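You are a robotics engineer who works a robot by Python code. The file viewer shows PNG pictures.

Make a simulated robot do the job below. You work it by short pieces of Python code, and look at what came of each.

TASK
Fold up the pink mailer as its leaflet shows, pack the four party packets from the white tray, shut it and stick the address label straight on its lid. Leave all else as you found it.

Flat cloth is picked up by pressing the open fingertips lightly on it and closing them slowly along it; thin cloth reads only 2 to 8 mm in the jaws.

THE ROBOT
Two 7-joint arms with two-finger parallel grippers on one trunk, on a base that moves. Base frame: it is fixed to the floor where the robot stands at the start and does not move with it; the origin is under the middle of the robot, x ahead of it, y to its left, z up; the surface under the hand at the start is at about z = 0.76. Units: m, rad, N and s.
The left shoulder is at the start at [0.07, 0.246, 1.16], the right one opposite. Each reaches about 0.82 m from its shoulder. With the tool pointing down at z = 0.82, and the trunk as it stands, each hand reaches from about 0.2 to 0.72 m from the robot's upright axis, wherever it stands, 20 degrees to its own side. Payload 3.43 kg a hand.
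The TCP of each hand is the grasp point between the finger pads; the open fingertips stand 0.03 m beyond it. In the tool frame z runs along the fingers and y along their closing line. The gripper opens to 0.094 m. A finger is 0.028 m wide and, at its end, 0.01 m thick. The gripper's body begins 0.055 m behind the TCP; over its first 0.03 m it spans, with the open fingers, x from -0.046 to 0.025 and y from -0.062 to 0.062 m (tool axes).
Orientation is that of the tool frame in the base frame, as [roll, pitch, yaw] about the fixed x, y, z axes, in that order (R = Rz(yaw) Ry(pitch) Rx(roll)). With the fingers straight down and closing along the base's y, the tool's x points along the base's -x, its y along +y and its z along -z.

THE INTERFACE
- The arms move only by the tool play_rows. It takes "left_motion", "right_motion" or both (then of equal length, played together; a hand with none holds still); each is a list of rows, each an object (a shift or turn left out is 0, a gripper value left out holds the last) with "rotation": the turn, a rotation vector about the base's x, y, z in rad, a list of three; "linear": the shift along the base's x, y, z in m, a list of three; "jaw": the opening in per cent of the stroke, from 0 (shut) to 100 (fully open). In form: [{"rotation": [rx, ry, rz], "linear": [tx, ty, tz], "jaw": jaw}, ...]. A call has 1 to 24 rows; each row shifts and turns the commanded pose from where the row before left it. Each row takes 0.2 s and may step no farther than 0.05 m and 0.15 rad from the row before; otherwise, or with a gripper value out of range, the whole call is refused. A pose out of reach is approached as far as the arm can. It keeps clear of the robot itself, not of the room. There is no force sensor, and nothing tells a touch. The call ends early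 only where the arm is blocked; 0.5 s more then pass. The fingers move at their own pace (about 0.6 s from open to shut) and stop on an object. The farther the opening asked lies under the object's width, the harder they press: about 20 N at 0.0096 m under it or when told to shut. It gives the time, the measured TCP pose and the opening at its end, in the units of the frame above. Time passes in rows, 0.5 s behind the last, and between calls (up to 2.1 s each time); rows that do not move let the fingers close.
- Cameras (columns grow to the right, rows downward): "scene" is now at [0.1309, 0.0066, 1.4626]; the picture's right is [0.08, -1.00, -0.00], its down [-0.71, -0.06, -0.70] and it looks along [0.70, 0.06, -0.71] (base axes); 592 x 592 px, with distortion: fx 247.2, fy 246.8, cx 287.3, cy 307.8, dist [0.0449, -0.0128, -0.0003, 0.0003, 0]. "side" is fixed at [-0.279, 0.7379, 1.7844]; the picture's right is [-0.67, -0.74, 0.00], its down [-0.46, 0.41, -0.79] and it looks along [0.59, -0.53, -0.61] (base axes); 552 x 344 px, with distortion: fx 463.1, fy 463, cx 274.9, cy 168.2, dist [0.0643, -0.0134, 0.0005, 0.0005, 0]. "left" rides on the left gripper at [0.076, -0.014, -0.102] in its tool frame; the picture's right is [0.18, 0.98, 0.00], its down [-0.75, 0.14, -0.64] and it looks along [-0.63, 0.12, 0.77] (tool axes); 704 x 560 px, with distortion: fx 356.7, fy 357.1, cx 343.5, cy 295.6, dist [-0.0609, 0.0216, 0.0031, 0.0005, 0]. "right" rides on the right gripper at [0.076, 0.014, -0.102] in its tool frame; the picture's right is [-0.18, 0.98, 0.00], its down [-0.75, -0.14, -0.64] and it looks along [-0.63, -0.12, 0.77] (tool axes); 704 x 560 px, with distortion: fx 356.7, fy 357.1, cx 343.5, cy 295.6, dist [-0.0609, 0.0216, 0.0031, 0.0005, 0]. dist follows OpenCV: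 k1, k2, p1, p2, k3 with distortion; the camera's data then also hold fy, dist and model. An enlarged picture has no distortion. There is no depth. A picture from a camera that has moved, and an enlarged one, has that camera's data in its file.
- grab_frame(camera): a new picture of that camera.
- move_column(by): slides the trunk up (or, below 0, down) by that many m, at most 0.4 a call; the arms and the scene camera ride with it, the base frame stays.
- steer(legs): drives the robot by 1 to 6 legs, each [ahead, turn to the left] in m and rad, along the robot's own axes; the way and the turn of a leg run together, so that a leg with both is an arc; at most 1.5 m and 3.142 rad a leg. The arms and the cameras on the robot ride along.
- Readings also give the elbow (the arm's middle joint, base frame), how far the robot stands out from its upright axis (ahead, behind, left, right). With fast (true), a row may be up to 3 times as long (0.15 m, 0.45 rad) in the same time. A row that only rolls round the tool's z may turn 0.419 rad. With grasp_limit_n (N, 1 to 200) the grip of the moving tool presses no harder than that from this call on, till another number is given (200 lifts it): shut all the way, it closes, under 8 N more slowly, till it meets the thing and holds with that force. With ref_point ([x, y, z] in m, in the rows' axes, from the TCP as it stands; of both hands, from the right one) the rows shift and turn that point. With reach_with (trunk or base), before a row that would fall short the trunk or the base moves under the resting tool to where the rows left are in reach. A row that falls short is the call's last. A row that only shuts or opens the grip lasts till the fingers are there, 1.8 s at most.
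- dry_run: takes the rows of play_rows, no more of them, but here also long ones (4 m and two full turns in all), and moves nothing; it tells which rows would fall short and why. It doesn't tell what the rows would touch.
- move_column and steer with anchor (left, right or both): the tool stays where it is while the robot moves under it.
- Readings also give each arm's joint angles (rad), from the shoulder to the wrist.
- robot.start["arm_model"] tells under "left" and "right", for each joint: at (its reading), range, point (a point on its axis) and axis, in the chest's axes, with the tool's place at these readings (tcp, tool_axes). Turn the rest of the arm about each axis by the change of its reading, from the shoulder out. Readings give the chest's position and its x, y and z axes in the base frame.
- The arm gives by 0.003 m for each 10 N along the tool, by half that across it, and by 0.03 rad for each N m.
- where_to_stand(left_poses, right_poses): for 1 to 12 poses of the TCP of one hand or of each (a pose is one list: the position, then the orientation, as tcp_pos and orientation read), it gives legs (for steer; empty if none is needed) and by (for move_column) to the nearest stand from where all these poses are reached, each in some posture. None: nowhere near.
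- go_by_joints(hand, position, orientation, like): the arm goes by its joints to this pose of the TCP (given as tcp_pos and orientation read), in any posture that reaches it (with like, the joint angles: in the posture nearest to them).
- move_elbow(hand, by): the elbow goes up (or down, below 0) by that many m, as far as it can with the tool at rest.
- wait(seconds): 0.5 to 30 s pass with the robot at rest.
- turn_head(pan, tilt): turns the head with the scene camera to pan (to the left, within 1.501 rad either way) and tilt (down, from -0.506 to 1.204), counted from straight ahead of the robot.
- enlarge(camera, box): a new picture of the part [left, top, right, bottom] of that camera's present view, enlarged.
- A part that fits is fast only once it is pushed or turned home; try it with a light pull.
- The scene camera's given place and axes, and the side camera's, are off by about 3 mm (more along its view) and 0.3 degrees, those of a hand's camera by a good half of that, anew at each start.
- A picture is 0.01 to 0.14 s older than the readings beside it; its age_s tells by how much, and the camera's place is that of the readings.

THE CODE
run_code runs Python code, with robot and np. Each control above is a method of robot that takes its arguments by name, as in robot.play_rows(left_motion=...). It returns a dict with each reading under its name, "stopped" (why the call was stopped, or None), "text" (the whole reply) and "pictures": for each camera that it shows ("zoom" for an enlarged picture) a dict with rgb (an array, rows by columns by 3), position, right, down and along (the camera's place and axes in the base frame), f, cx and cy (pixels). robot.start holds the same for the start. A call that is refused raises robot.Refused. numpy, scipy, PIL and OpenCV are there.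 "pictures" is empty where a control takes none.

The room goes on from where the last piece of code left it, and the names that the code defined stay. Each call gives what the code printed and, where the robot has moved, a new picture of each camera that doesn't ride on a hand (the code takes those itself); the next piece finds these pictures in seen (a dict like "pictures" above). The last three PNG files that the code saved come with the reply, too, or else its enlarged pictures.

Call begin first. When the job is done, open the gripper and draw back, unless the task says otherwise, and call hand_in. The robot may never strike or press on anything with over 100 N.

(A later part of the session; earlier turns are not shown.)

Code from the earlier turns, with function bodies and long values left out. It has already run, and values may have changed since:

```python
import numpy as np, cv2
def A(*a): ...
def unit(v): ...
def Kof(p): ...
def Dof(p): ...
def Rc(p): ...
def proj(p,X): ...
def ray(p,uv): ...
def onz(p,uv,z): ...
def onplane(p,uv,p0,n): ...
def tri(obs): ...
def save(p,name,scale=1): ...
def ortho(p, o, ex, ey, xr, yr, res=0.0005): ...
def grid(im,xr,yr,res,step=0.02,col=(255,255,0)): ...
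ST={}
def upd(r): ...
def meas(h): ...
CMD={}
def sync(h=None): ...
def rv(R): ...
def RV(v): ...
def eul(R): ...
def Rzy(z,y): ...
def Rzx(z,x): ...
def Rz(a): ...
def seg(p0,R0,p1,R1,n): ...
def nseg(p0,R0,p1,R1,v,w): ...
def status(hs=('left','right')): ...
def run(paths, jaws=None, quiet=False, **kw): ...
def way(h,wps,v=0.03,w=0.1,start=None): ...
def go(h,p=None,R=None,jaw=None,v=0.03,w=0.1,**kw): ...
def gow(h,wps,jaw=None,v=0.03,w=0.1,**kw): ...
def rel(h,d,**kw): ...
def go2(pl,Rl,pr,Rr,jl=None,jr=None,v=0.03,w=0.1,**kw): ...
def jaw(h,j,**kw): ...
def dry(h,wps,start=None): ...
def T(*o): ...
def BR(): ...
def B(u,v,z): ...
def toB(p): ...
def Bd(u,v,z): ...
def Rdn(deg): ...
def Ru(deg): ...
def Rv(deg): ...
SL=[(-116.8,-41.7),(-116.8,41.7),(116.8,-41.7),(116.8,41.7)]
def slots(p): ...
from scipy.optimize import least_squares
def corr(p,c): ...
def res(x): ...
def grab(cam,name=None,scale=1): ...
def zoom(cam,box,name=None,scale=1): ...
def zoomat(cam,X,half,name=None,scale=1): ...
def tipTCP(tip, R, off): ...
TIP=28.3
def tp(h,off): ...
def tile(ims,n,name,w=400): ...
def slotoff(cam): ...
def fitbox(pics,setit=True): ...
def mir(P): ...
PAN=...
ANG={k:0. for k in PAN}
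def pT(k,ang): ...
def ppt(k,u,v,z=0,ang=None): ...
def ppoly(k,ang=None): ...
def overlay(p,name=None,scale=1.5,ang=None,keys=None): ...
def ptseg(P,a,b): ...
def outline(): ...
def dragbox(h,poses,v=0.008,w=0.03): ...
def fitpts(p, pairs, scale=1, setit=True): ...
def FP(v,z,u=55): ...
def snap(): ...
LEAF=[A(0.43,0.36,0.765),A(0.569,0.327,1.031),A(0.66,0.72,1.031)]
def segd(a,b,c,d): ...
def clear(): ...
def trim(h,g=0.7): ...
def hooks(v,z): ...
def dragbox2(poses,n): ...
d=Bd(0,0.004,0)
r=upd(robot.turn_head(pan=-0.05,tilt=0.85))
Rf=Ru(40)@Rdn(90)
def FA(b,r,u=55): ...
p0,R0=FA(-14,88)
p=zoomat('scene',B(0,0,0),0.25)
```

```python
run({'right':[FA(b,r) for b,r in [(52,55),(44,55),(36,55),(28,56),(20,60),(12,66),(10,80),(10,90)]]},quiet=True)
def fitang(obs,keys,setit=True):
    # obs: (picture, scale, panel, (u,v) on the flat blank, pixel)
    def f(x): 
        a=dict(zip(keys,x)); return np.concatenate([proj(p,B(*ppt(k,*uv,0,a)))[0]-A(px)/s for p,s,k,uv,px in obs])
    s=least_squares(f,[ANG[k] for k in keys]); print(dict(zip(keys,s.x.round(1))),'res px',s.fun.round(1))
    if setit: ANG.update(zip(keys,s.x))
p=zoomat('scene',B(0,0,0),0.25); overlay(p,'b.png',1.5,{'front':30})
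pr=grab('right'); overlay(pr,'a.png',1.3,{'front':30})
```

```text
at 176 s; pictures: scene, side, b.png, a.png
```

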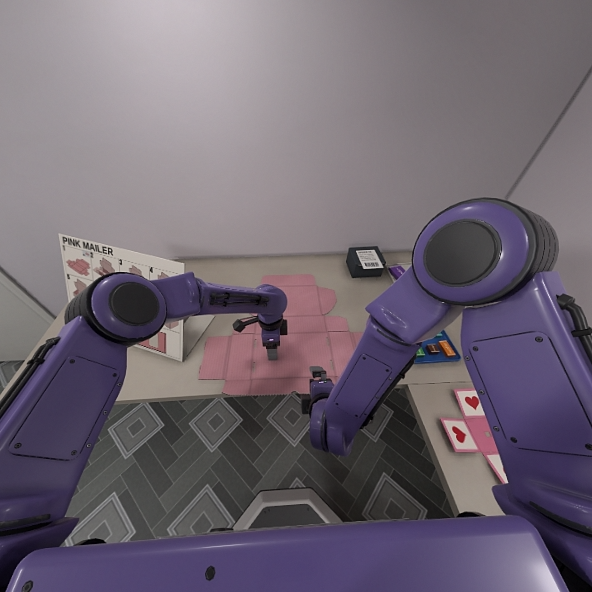

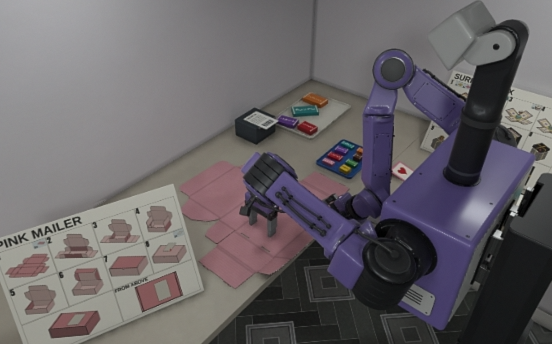

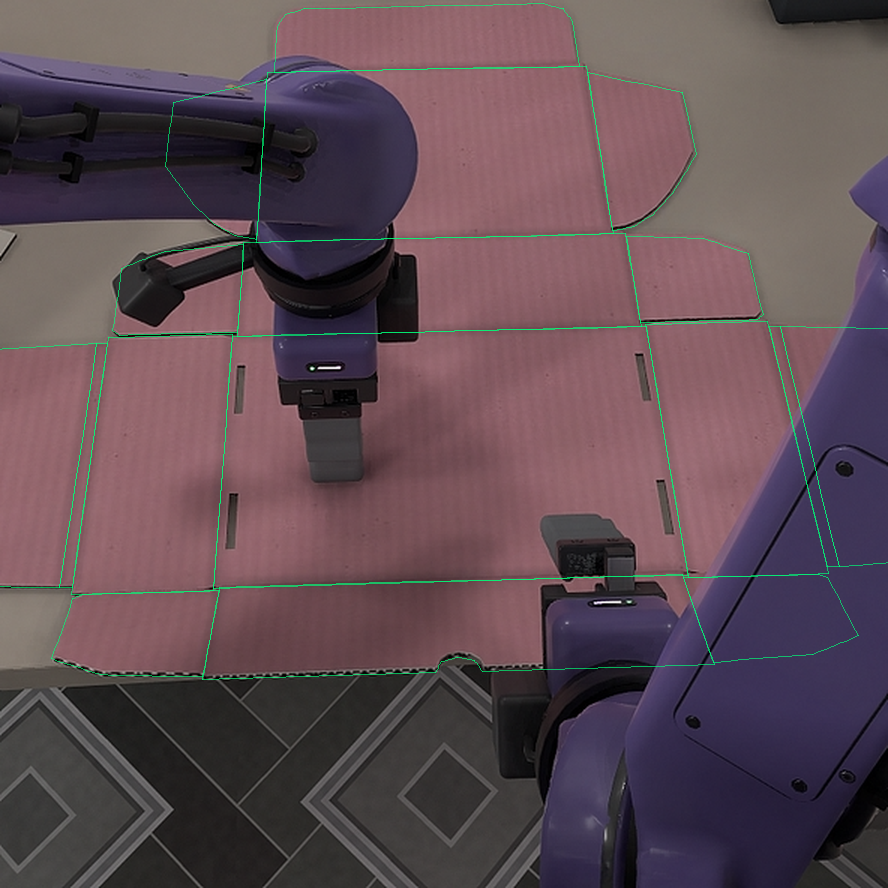

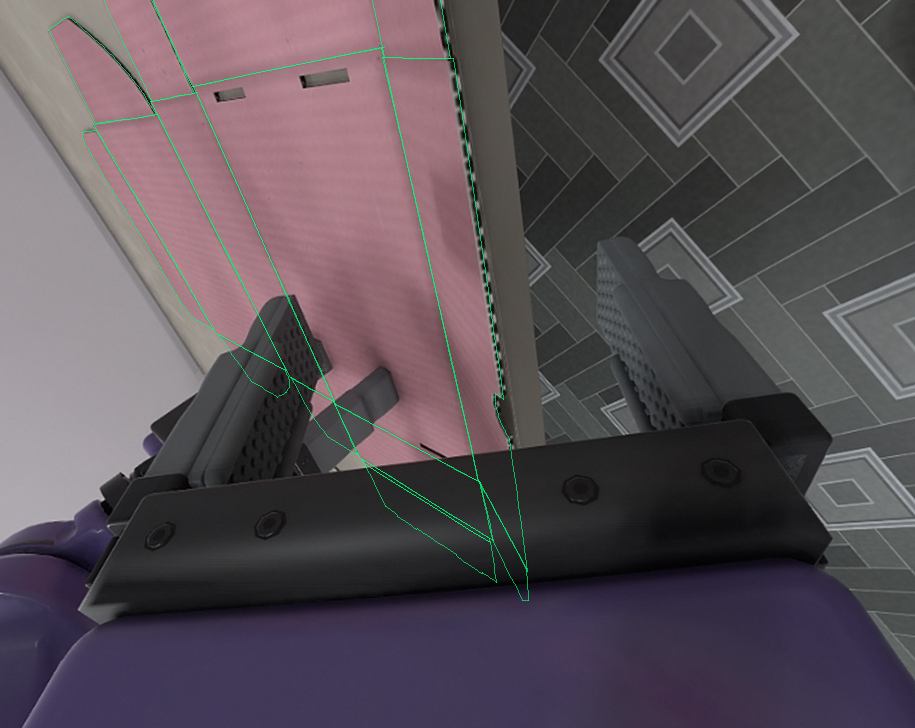

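```python
ANG['front']=31
rel('right',[0,0,0.10],quiet=True); rel('left',[0,0,0.10],quiet=True)
Rf=Ru(35)@Rdn(90)
go('right',tipTCP(B(65,-150,110),Rf,(0,47,TIP)),Rf,quiet=True)
r=upd(robot.steer(legs=[[0.04,0]])); r=upd(robot.move_column(by=-0.04)); print(r['text']); sync()
def tipped(t,vz):  # point (v,z) of the floor's frame after tipping t degrees about the back hinge
    t=np.radians(t); a=vz[0]-79.5; b=vz[1]+0.9
    return 79.5+a*np.cos(t)+b*np.sin(t), -0.9-a*np.sin(t)+b*np.cos(t)
def FB(t,b=31,r=52,u=65):
    b=np.radians(b); v,z=tipped(t,(-79.5-r*np.cos(b),-0.9+r*np.sin(b))); return (tipTCP(B(u,v,z),Rf,(0,47,TIP)),Rf)
print(dry('right',[FB(0,10,80),FB(0,20,55),FB(30),FB(60)]))
print(dry('left',[(B(-50,132,80),Rdn(0)),(B(-50,132,24),Rdn(0))]))
```

```text
t: 183.4
left_tcp_pos: [0.5412, 0.1007, 0.8483]
left_orientation: [3.14, 0.001, 1.695]
left_opening: 0.0662
left_joint angles: [2.005, 0.007, 0.723, 1.3, -0.48, -1.169, -0.415]
left_elbow: [0.3021, 0.2777, 1.2023]
right_tcp_pos: [0.4069, -0.0388, 0.8829]
right_orientation: [-2.528, 0.0, -1.447]
right_opening: 0.0937
right_joint angles: [2.552, 0.126, 0.635, 2.445, -1.831, -0.874, 1.028]
right_elbow: [0.2885, -0.2269, 1.325]
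trunk travel left (down, up): [-0.678, 0.162]
robot x, y, heading: [-0.0007, -0.0011, 0.15]
stands out: [0.607, 0.272, 0.313, 0.341]
chest position: [-0.0012, 0.0003, 1.0985]
chest axes: [[0.9892, 0.1465, -0.0002], [-0.1465, 0.9892, 0.0], [0.0002, 0.0, 1.0]]
head pan, tilt: [-0.049, 0.852]
every row is in reach
every row is in reach
at 183 s; pictures: scene, side
```

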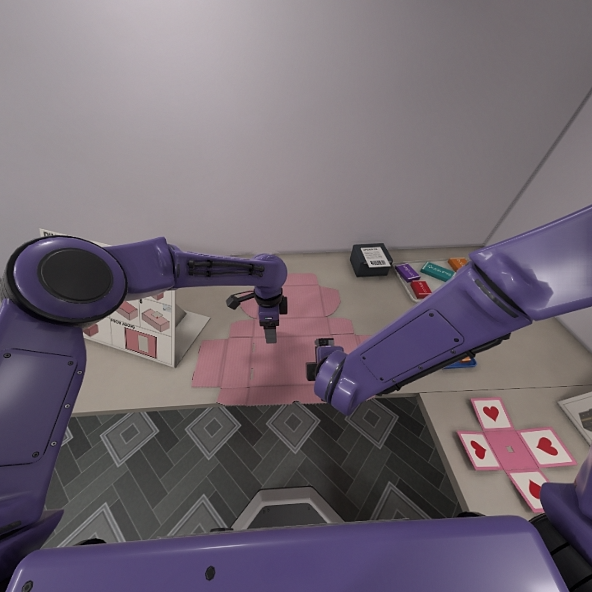

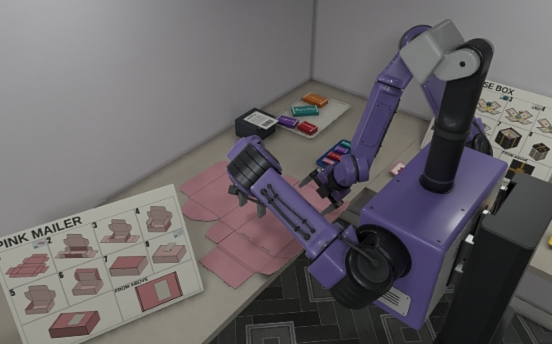

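```python
go('left',B(-55,125,70),Rdn(-90),jaw=25,quiet=True); trim('left')
go('left',B(-55,125,36),v=0.015,quiet=True); go('left',B(-55,125,24),v=0.004); clear()
p0,R0=FB(0,12,90)
go('right',p0+A(0,0,0.05),R0,jaw=100); trim('right')
gow('right',[(p0,R0),FB(0,16,58)],v=0.012,quiet=True)
run({'right':[FB(t,20+min(t,25)/25*17,55) for t in np.arange(0,31,2.5)]})
p=zoomat('scene',B(0,50,0),0.35,'a.png',1.6)
zoomat('side',B(0,50,0),0.25,'b.png',1.8)
```

```text
left pos [0.603  0.1039 0.7927] err mm [ 0.3 -0.2  4.9] rot err [-0.003 -0.007  0.003] open 0.0233 q [1.689, -0.143, 0.702, 0.754, -0.41, -1.309, -0.576] elb [0.3216, 0.2353, 1.1117]
leaflet: forearm 0.187 tool 0.23 cam 0.176
right pos [ 0.383  -0.042   0.8831] err mm [33.3  6.9  1.3] rot err [-0.    -0.005 -0.002] open 0.0937 q [2.567, 0.108, 0.672, 2.508, -1.829, -0.913, 1.112] elb [0.2781, -0.2181, 1.3303]
right pos [ 0.4451 -0.0365  0.9435] err mm [8.3 1.4 0.3] rot err [-0.003  0.006 -0.   ] open 0.0938 q [2.73, 0.175, 0.604, 2.347, -1.522, -0.712, 0.583] elb [0.2438, -0.2445, 1.3546]
at 193 s; pictures: scene, side, a.png, b.png
```

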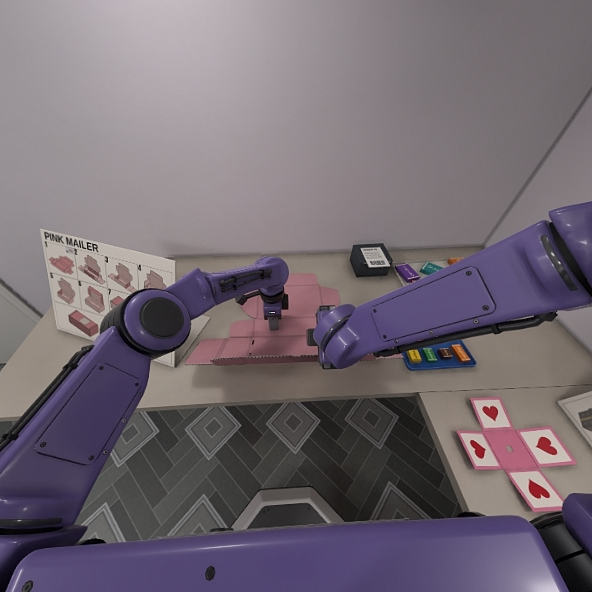

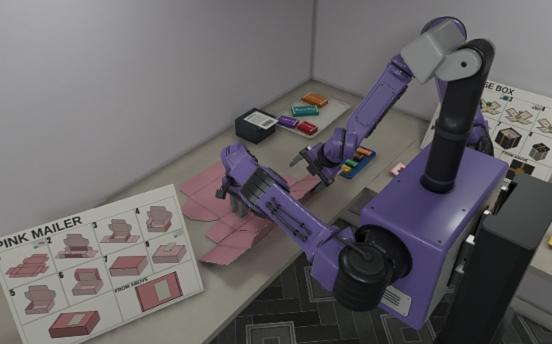

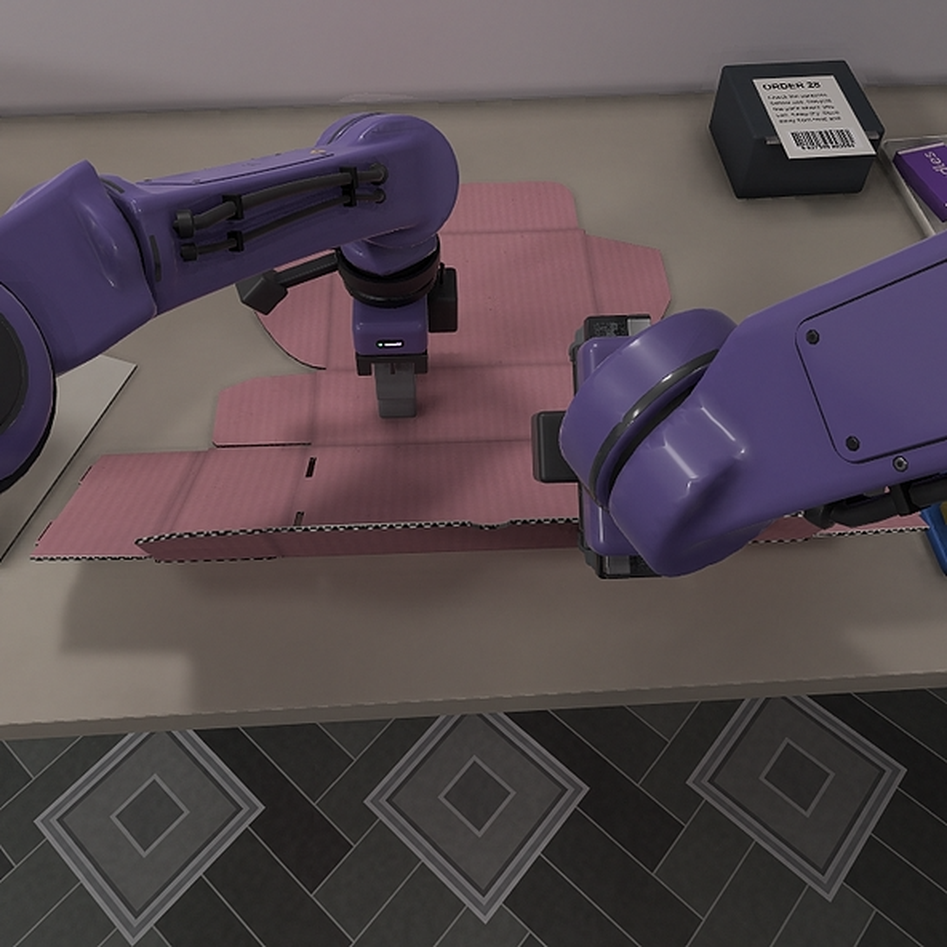

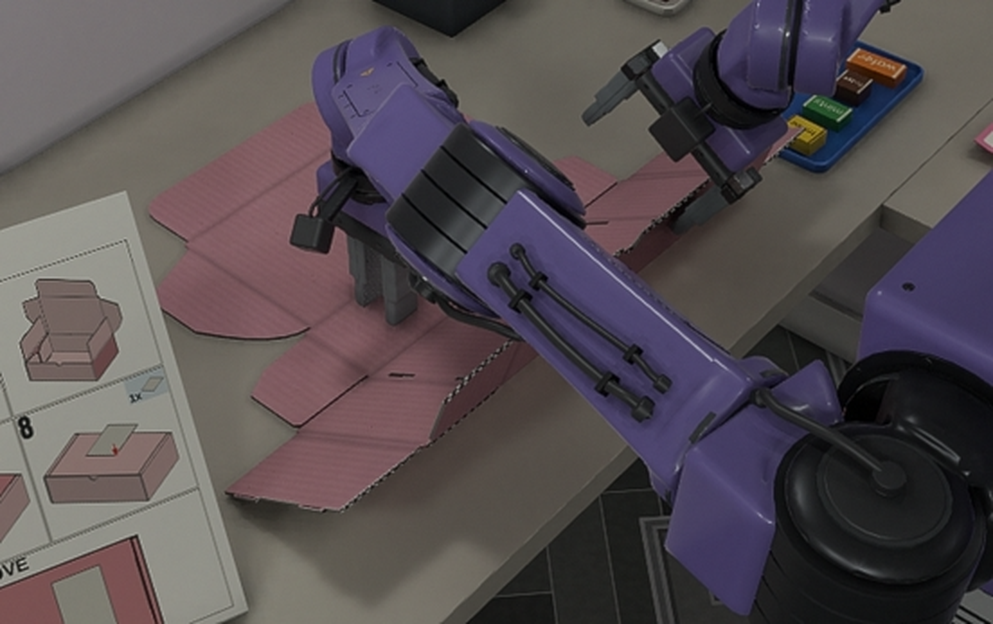

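```python
sync('right')
def pT(k,ang):
    par,h,ax,_=PAN[k]
    if par is None:
        R=RV(A(-1,0,0)*np.radians(ang.get('tip',0))); h=A(0,79.5,-0.9); return R,h-R@h
    R0,t0=pT(par,ang); R=RV(A(ax[0],ax[1],0)*np.radians(ang.get(k,0))); h=A(h[0],h[1],-0.9)
    return R0@R,R0@(h-R@h)+t0
ANG['tip']=30; ANG['back']=30; ANG['front']=37
pside=zoomat('side',B(0,50,0),0.25)
fitang([(p,1.6,'eFL',(-195,-134),(137,540)),(p,1.6,'iL',(-274,-73.5),(30,556)),(p,1.6,'base',SL[0],(301,518)),(p,1.6,'base',SL[1],(311,467)),(p,1.6,'front',(0,-141.5),(492,527)),(p,1.6,'oL',(-197,-81),(156,558))],['tip','front','oL'])
ANG['back']=ANG['tip']
overlay(p,'a.png',1.6); overlay(pside,'b.png',1.8); print(tp('right',(0,47,TIP)))
```

```text
{'tip': np.float64(32.6), 'front': np.float64(36.5), 'oL': np.float64(-1.3)} res px [-3.5 -0.6 -0.9  0.5 -3.   1.7 -0.2 -0.1 -2.8  0.3 -1.6 -0.6]
[ 64.8 -71.6 129.7]
at 193 s; pictures: a.png, b.png
```

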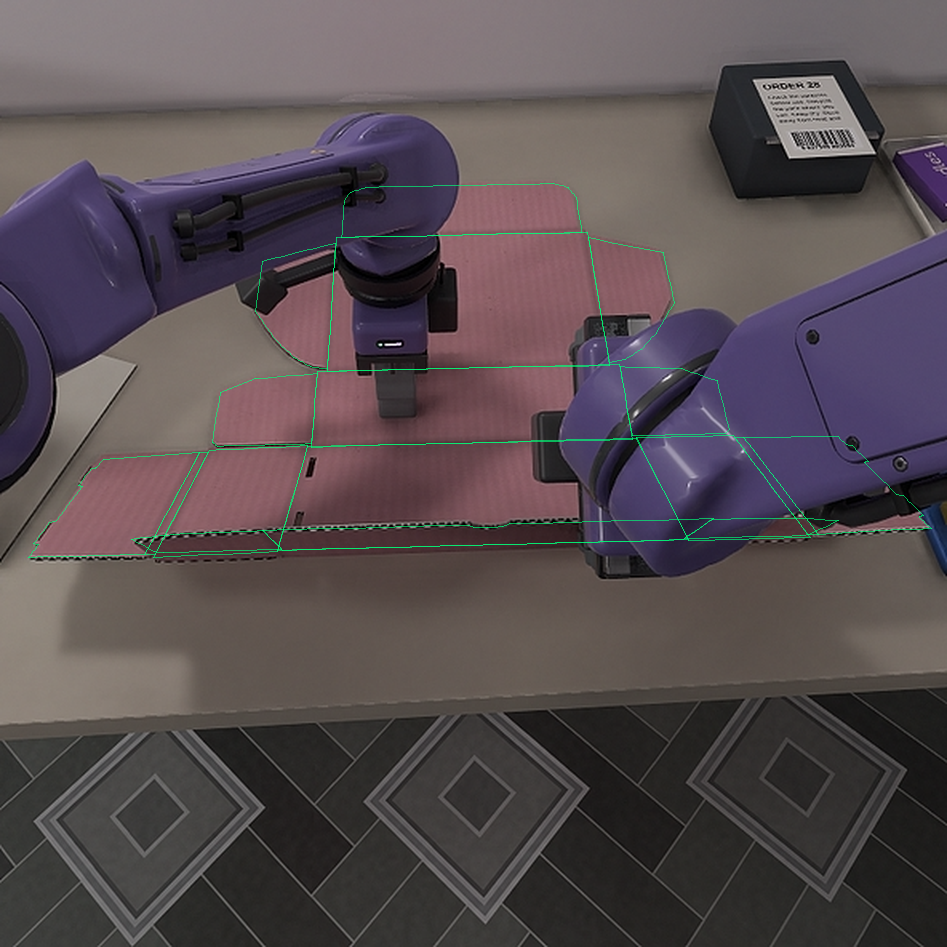

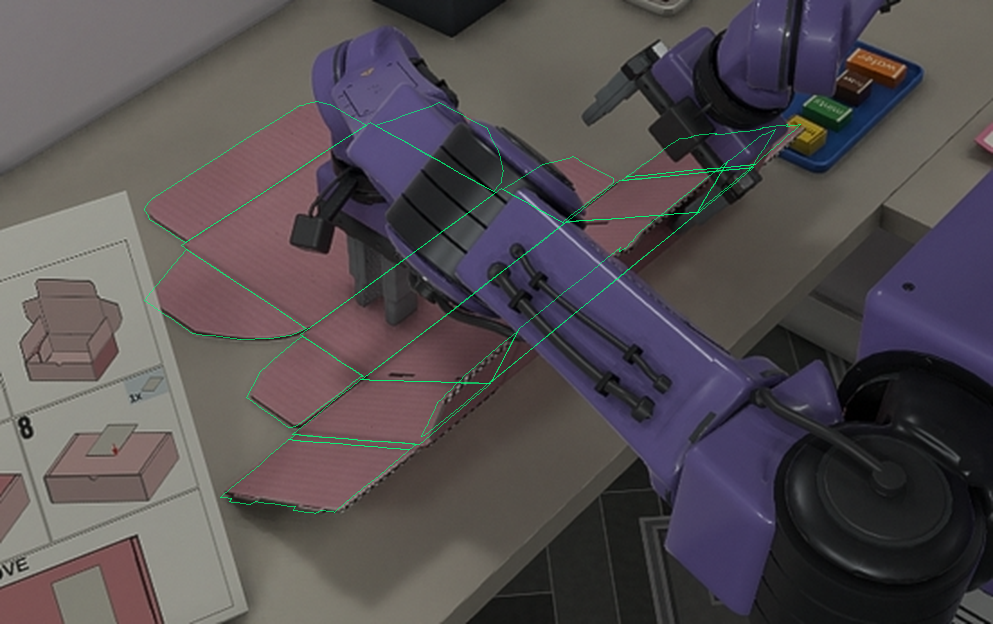

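```python
run({'right':[FB(t,37,55) for t in np.arange(32,57.1,2.5)]})
ANG.update(tip=57,back=57,front=37,oL=0)
p=zoomat('scene',B(0,50,50),0.35); overlay(p,'a.png',1.6)
pside=zoomat('side',B(0,50,80),0.25); overlay(pside,'b.png',1.8)
grab('right','c.png',1.3)
```

```text
right pos [ 0.5123 -0.0267  1.0023] err mm [-0.4  1.6  1. ] rot err [-0.001 -0.001  0.001] open 0.0937 q [2.7, 0.278, 0.621, 2.107, -1.218, -0.798, 0.161] elb [0.2576, -0.2715, 1.3429]
at 196 s; pictures: scene, side, a.png, b.png, c.png
```

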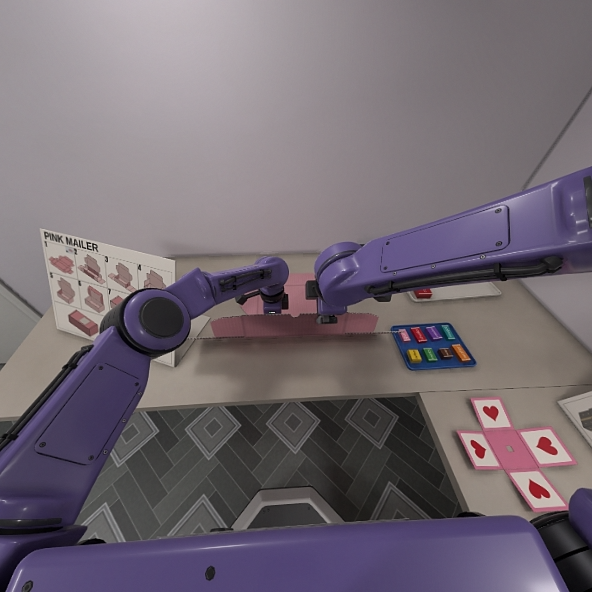

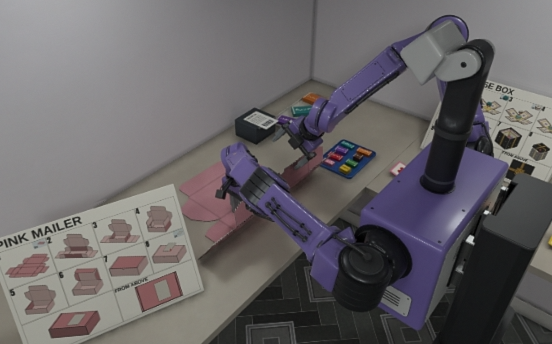

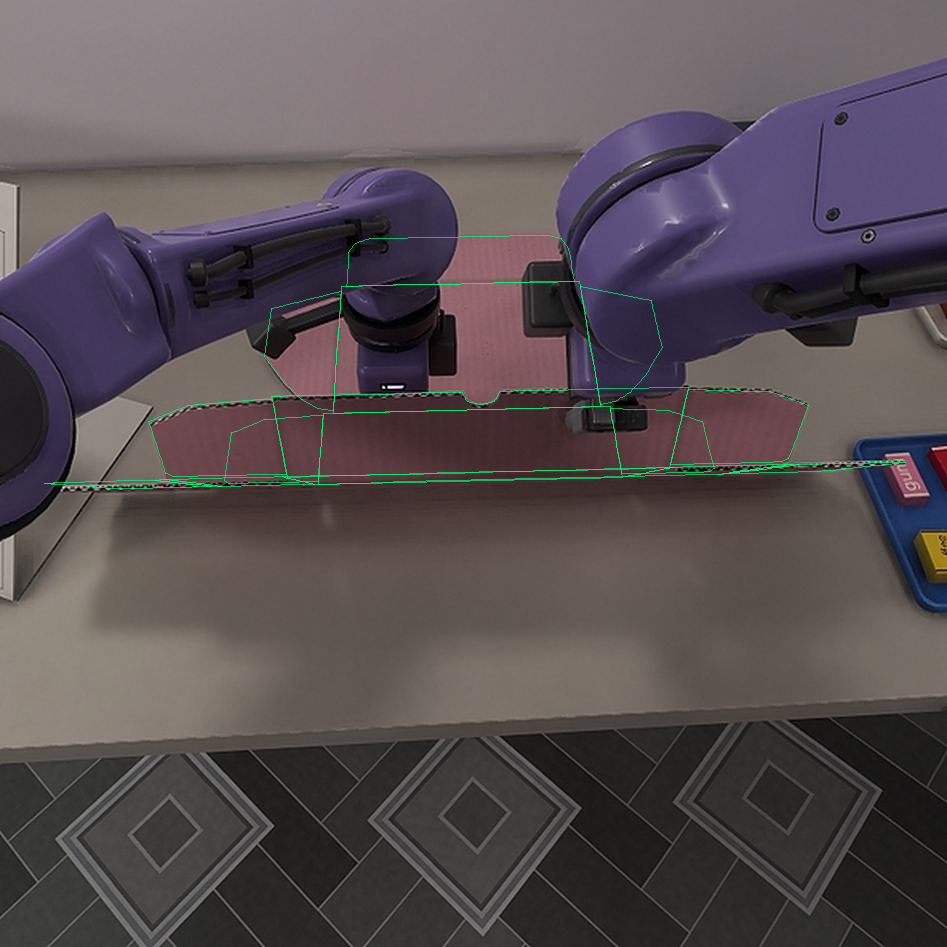

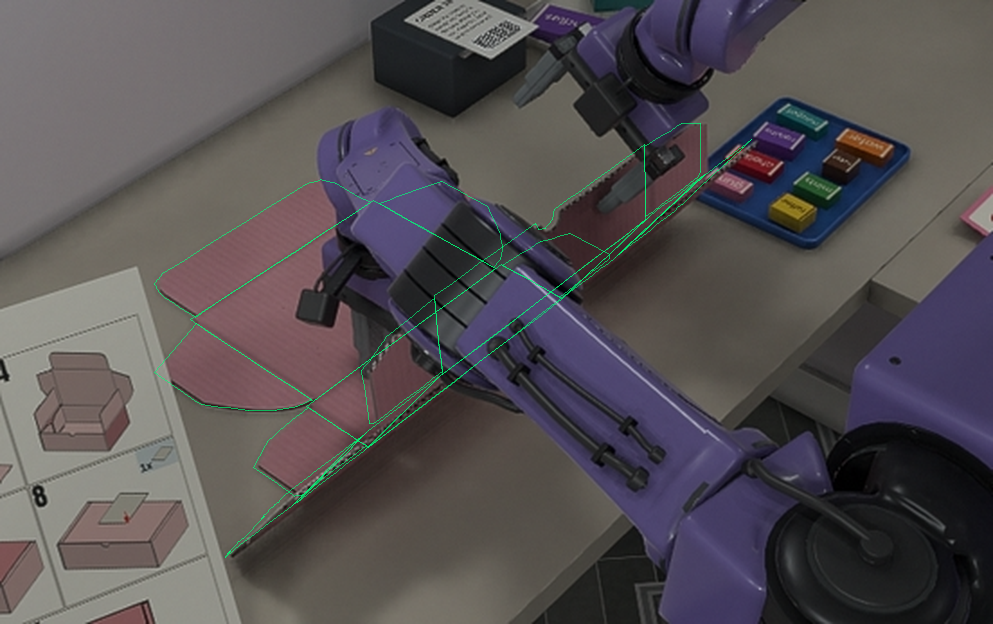

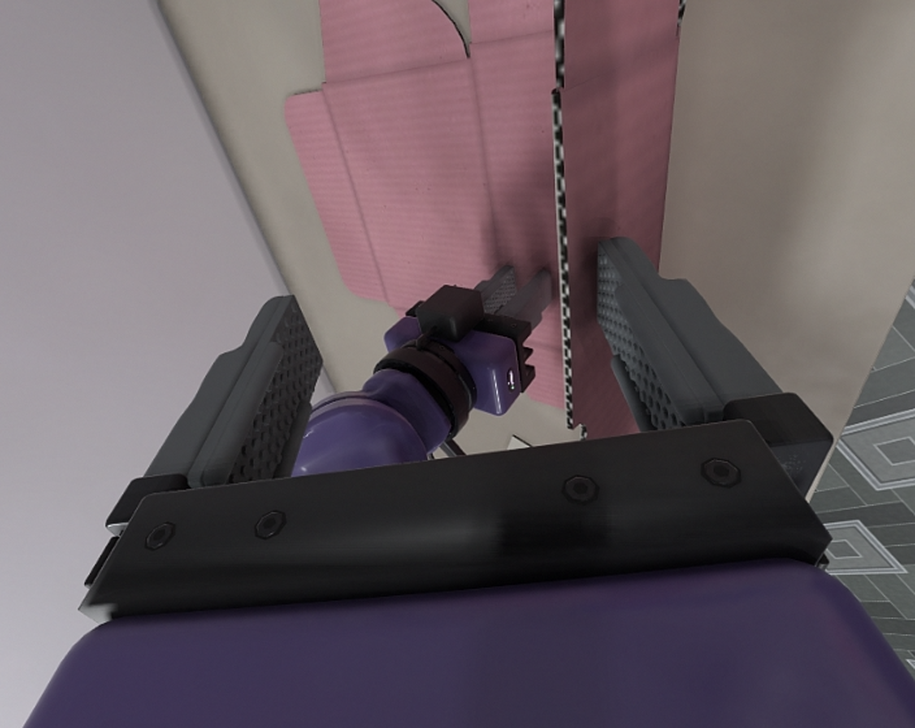

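```python
run({'right':[FB(t,37,55) for t in [59,61,63,64]]},quiet=True)
run({'right':[FB(t,37,55) for t in np.arange(60,29,-4)]},quiet=True)
go('right',FB(28,25,60)[0]+Bd(0,-0.005,0),v=0.01,quiet=True)
go('right',CMD['right'][0]+Bd(0,-0.005,0.14))
p=zoomat('scene',B(0,50,50),0.35); overlay(p,'a.png',1.6,{'tip':33,'back':33,'front':31})
go('left',B(-55,120,60),v=0.006,quiet=True)
go('left',B(-55,70,130),v=0.015)
p=zoomat('scene',B(0,50,50),0.35); overlay(p,'b.png',1.6,{'tip':0,'back':28,'front':31})
pside=zoomat('side',B(0,50,80),0.25); overlay(pside,'c.png',1.8,{'tip':0,'back':28,'front':31})
```

```text
right pos [ 0.4101 -0.0401  1.0748] err mm [ 0.4  1.2 -0.8] rot err [-0.004 -0.003 -0.   ] open 0.0937 q [2.691, 0.67, 1.054, 2.346, -1.004, -1.405, 0.386] elb [0.2443, -0.3724, 1.3113]
left pos [0.5479 0.0987 0.8924] err mm [-0.3  1.5 -1.4] rot err [-0.    -0.006  0.001] open 0.0233 q [2.08, 0.007, 0.749, 1.269, -0.387, -1.278, -0.414] elb [0.2969, 0.2723, 1.2188]
at 206 s; pictures: scene, side, a.png, b.png, c.png
```

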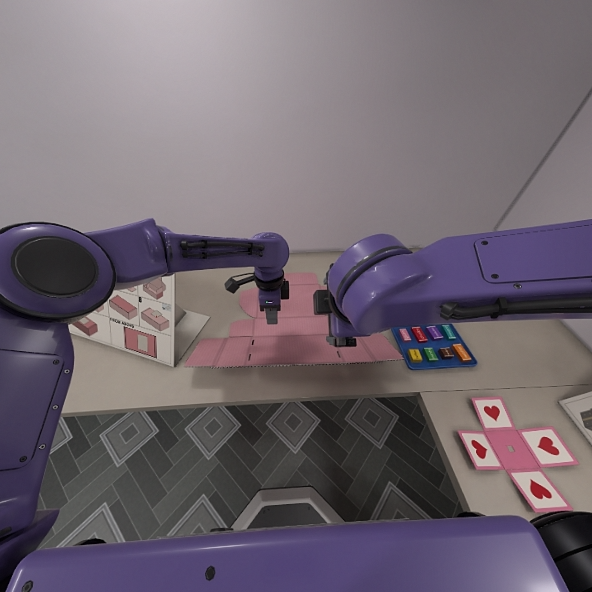

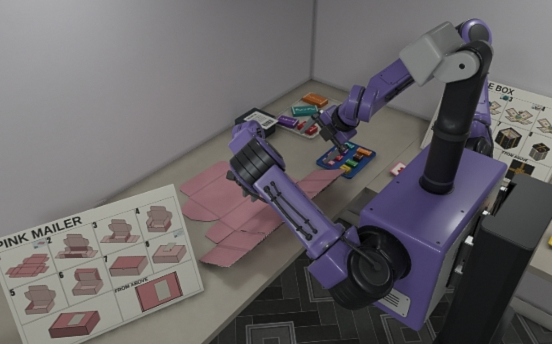

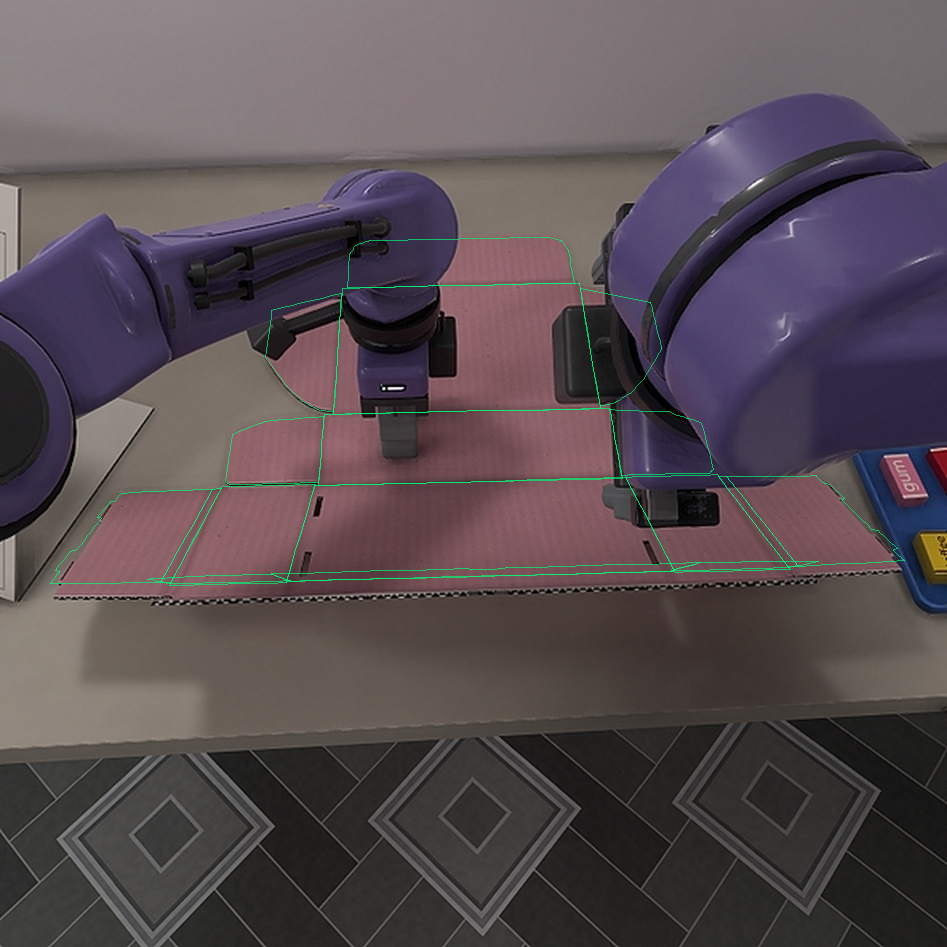

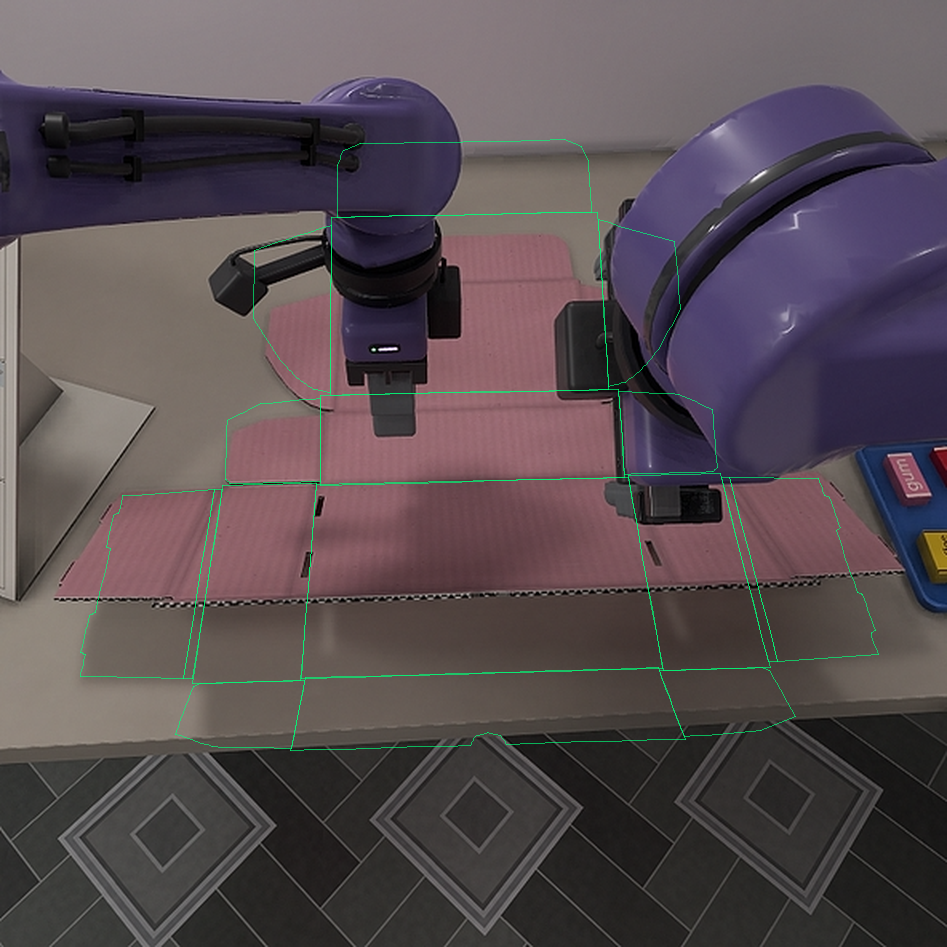

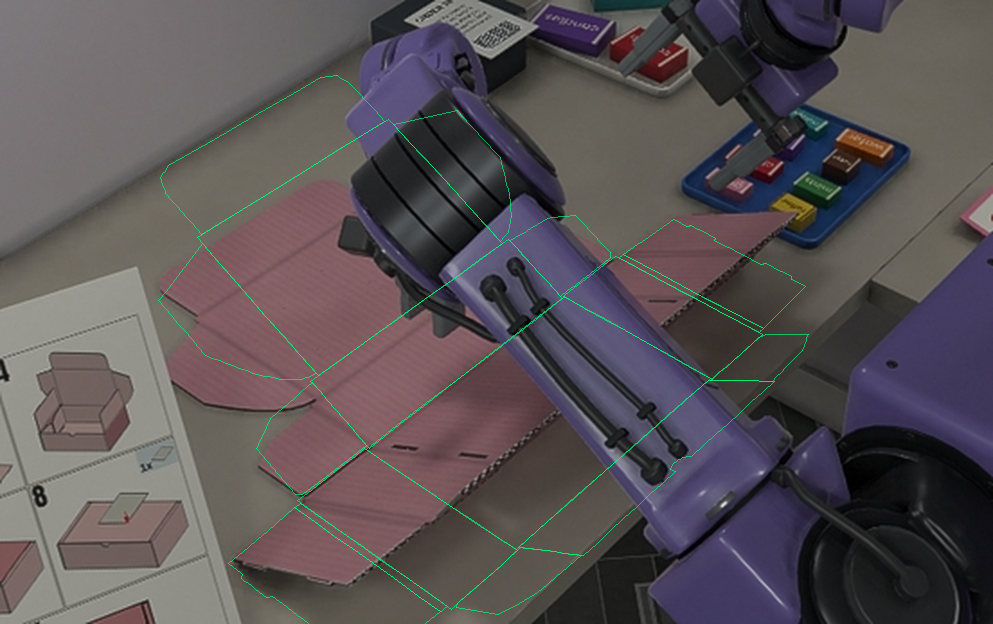

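```python
def trim(h,g=0.7):
    p,R=meas(h); c,Q=CMD[h]
    if np.linalg.norm(p-c)>0.005: raise Exception('fell short '+h+str((p-c)*1000))
    CMD[h]=(c+g*(p-c),RV(g*rv(R@Q.T))@Q)
r=upd(robot.steer(legs=[[0.08,0]])); print(r['stopped'],ST['robot x, y, heading']); sync()
go('left',B(-50,42,110),Rdn(-90),jaw=25,quiet=True); trim('left')
path=[(B(-50,tipped(t,(12,0))[0]+21,tipped(t,(12,0))[1]+TIP),Rdn(-90)) for t in [36,32,28,24,20,16,12,8,4,2]]
gow('left',path+[(B(-50,33,24.5),Rdn(-90))],v=0.012)
ANG.update(tip=0,back=30,front=31,lid=-4)
p=zoomat('scene',B(0,100,50),0.35); print(slotoff('left')); overlay(p,'b.png',1.6)
pside=zoomat('side',B(0,100,80),0.25); overlay(pside,'c.png',1.8)
```

```text
None [0.0755, 0.014, 0.148]
left pos [0.5111 0.0873 0.7928] err mm [-1.  -0.3  4.5] rot err [-0.    -0.006 -0.001] open 0.0232 q [2.138, -0.072, 0.634, 1.728, -0.641, -0.789, -0.241] elb [0.3699, 0.2676, 1.2323]
{}
at 212 s; pictures: scene, side, b.png, c.png
```

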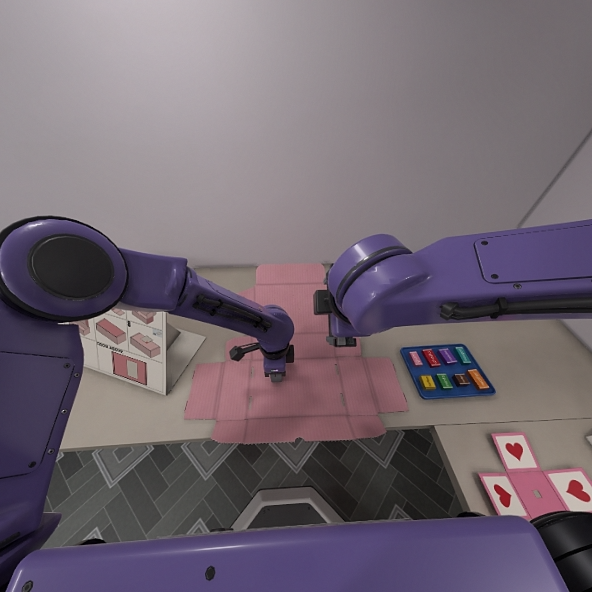

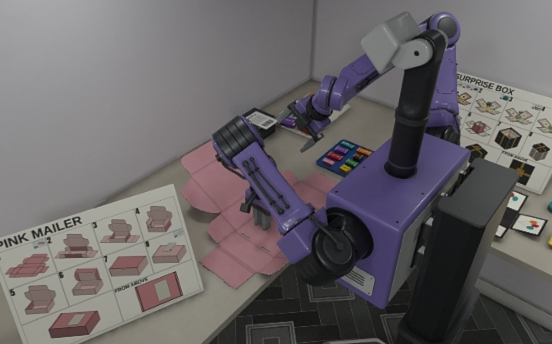

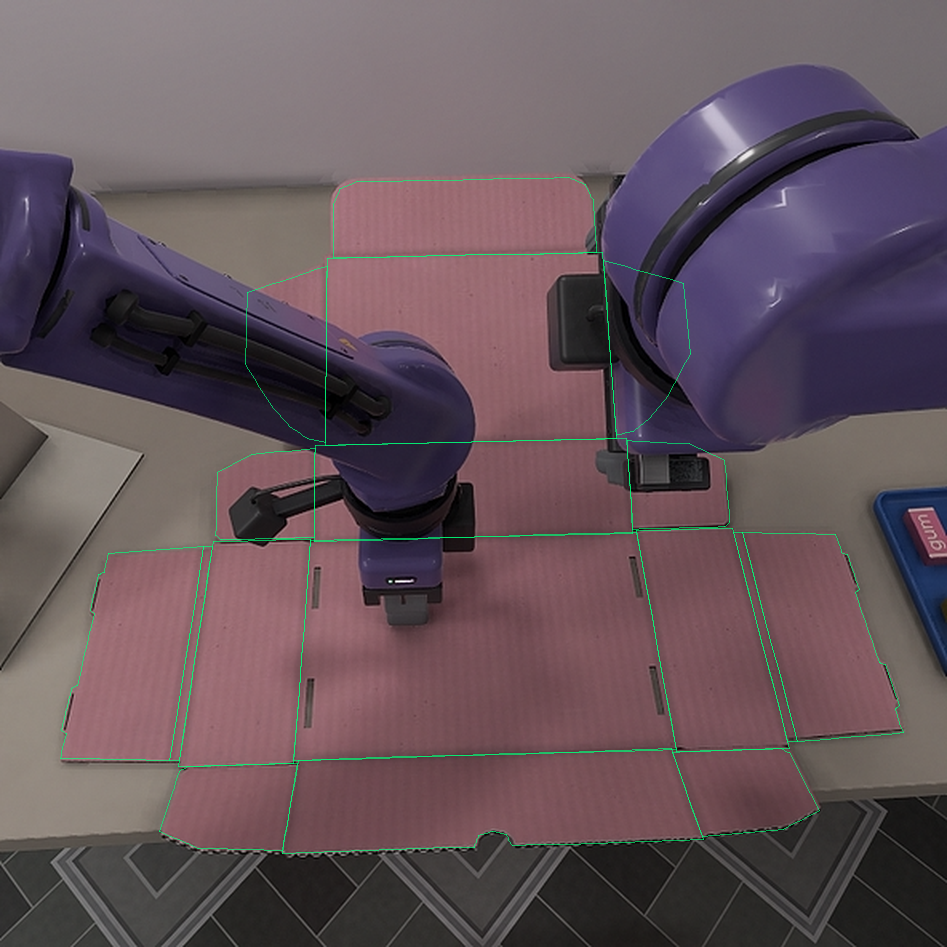

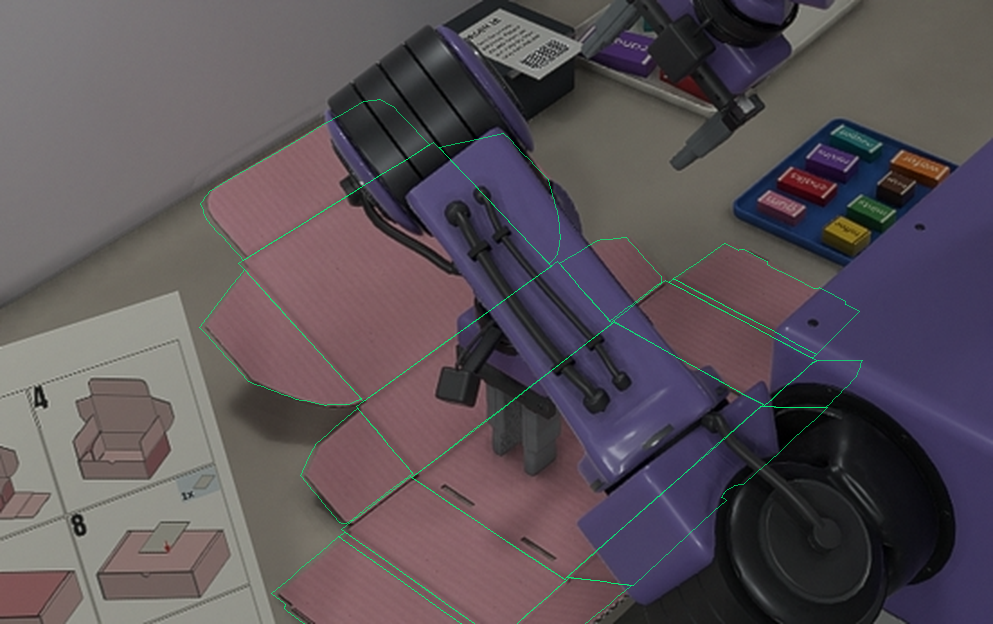

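```python
src4=r'''
from matplotlib.path import Path as _P
'''
src4=r'''
def inpoly(P,poly):
    c=np.array(poly,np.float32).reshape(-1,1,2); return np.array([cv2.pointPolygonTest(c,(float(a),float(b)),False)>=0 for a,b in P])
SAMP={}
for k in PAN:
    poly=np.array(PAN[k][3],float); lo=poly.min(0); hi=poly.max(0)
    G=np.array([(a,b) for a in np.arange(lo[0],hi[0],5) for b in np.arange(lo[1],hi[1],5)]); G=G[inpoly(G,poly)]
    E=np.vstack([a+(b-a)*np.linspace(0,1,int(np.linalg.norm(b-a)/2)+2)[:,None] for a,b in zip(poly,np.roll(poly,-1,0))])
    G=np.vstack([G,E]); SAMP[k]=np.c_[G,np.full(len(G),-0.9)]
def parts(h,o):
    s=-1 if h=='left' else 1; a=o/2; P={}
    for sg,n in((1,'+'),(-1,'-')):
        P['tip'+n]=('b',A(0,sg*(a+5),15.6),A(14,5,12.7)); P['fin'+n]=('b',A(0,sg*(a+7.5),-26),A(16,7.5,29))
    P['body']=('b',A(0,0,-80),A(25,50,25)); P['rail']=('b',A(0,0,-60),A(17,a+16,8)); P['motor']=('b',A(-37,0,-85),A(13,18,22))
    P['neck']=('c',A(0,0,-135),A(38,30)); P['wrist']=('s',A(0,0,-190),52); P['cam']=('s',A(82,s*14,-110),24); P['camarm']=('b',A(55,s*10,-125),A(25,10,12))
    return P
def sdf(part,X):
    t,c,e=part; Y=X-c
    if t=='s': return np.linalg.norm(Y,axis=1)-e
    q=np.abs(Y)-e if t=='b' else np.c_[np.hypot(Y[:,0],Y[:,1])-e[0],np.abs(Y[:,2])-e[1]]
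    return np.linalg.norm(np.maximum(q,0),axis=1)+np.minimum(q.max(1),0)
_S=np.random.RandomState(0).randn(150,3); _S/=np.linalg.norm(_S,axis=1,keepdims=True)
def ppts(part):
    t,c,e=part
    if t=='s': return c+_S*e
    if t=='b': return c+np.array([(a,b,d) for a in np.linspace(-1,1,5) for b in np.linspace(-1,1,5) for d in np.linspace(-1,1,5)])*e
    return c+np.array([(e[0]*np.cos(a),e[0]*np.sin(a),z*e[1]) for a in np.linspace(0,6.28,20) for z in(-1,0,1)])
def chk(h,pose,o,ang=None,other=None,lim=12,pr=True):
    p,R=pose; pb=toB(p); Rb=BR().T@R; P=parts(h,o); a={**ANG,**(ang or {})}; out={}
    for k in PAN:
        Rk,tk=pT(k,a); X=((SAMP[k]@Rk.T+tk)-pb)@Rb
        for n,part in P.items():
            d=sdf(part,X).min()-0.9
            if d<lim: out[n+'/'+k]=round(float(d),1)
    Lf=(toB(np.vstack([LEAF[i]+(LEAF[i+1]-LEAF[i])*np.linspace(0,1,40)[:,None] for i in(0,1)]))-pb)@Rb
    for n,part in P.items():
        W=ppts(part)@Rb.T+pb; z=W[:,2].min()+2
        if z<lim: out[n+'/table']=round(float(z),1)
        d=sdf(part,Lf).min()
        if d<30: out[n+'/leaflet']=round(float(d),1)
        if other:
            (q,Q),oo=other; X=(W-toB(q))@(BR().T@Q)
            d,m=min((sdf(pp,X).min(),m) for m,pp in parts('left' if h=='right' else 'right',oo).items())
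            if d<25: out[n+'/other.'+m]=round(float(d),1)
    if pr: print(out)
    return out
def ptool(k,uv,zt,yt,off,ang=None,dz=0):
    # tool pose given in the panel's frame: tool point off lies at panel point (u,v,dz)
    R,t=pT(k,{**ANG,**(ang or {})}); Q=BR()@R@Rzy(zt,yt)
    return (tipTCP(B(*(R@A(uv[0],uv[1],dz)+t)),Q,off),Q)
'''
open('lib4.py','w').write(src4); exec(src4)
def LP(b,l,u=102,gap=0,d=88): return ptool('lid',(u,151.5+d),(-1,0,0),(0,0,-1),(0,47,TIP),{'back':b,'lid':l},-1.8-gap)
hold=(CMD['left'],23)
for b,l,u,g in [(30,-4,195,8),(30,-4,102,8)]: chk('right',LP(b,l,u,g),94,{'back':b,'lid':l},hold)
for b,l in [(45,8),(60,10),(70,10)]: chk('right',LP(b,l),94,{'back':b,'lid':l},hold); chk('left',hold[0],23,{'back':b,'lid':l})
p1,R1=LP(30,-4,200,8)
print(dry('right',[(p1+A(-0.05,0,0.14),R1),(p1,R1),LP(30,-4,102,8),LP(70,10),LP(116,12)]))
```

```text
{}
{'tip+/lid': 8.0, 'tip+/wR': 8.0, 'fin+/wR': 8.0, 'body/wR': 8.4, 'rail/wR': 5.4}
{'tip+/lid': -0.0, 'tip+/wR': -0.0, 'fin+/wR': -0.0, 'body/wR': 8.4, 'rail/wR': 5.4}
{'tip+/base': -3.8, 'tip-/base': -3.8, 'tip+/table': -1.8, 'tip-/table': -1.8}
{'tip+/lid': -0.0, 'tip+/wR': -0.0, 'fin+/wR': -0.0, 'body/wR': 8.4, 'rail/wR': 5.4}
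{'tip+/base': -3.8, 'tip-/base': -3.8, 'tip+/table': -1.8, 'tip-/table': -1.8}
{'tip+/lid': 0.0, 'tip+/wR': 0.0, 'fin+/wR': 0.0, 'body/wR': 8.4, 'rail/wR': 5.4}
{'tip+/base': -3.8, 'tip-/base': -3.8, 'tip+/table': -1.8, 'tip-/table': -1.8}
right hand would fall short: row 2, 3, 4, 5 (row 2: joint 3, 7 at its end (1 is at the shoulder); short by 0.014 m and 0.017 rad; another posture of the arm reaches the last pose; with reach_with the robot looks for a place from which the rows are in reach)
at 212 s; pictures: scene, side
```

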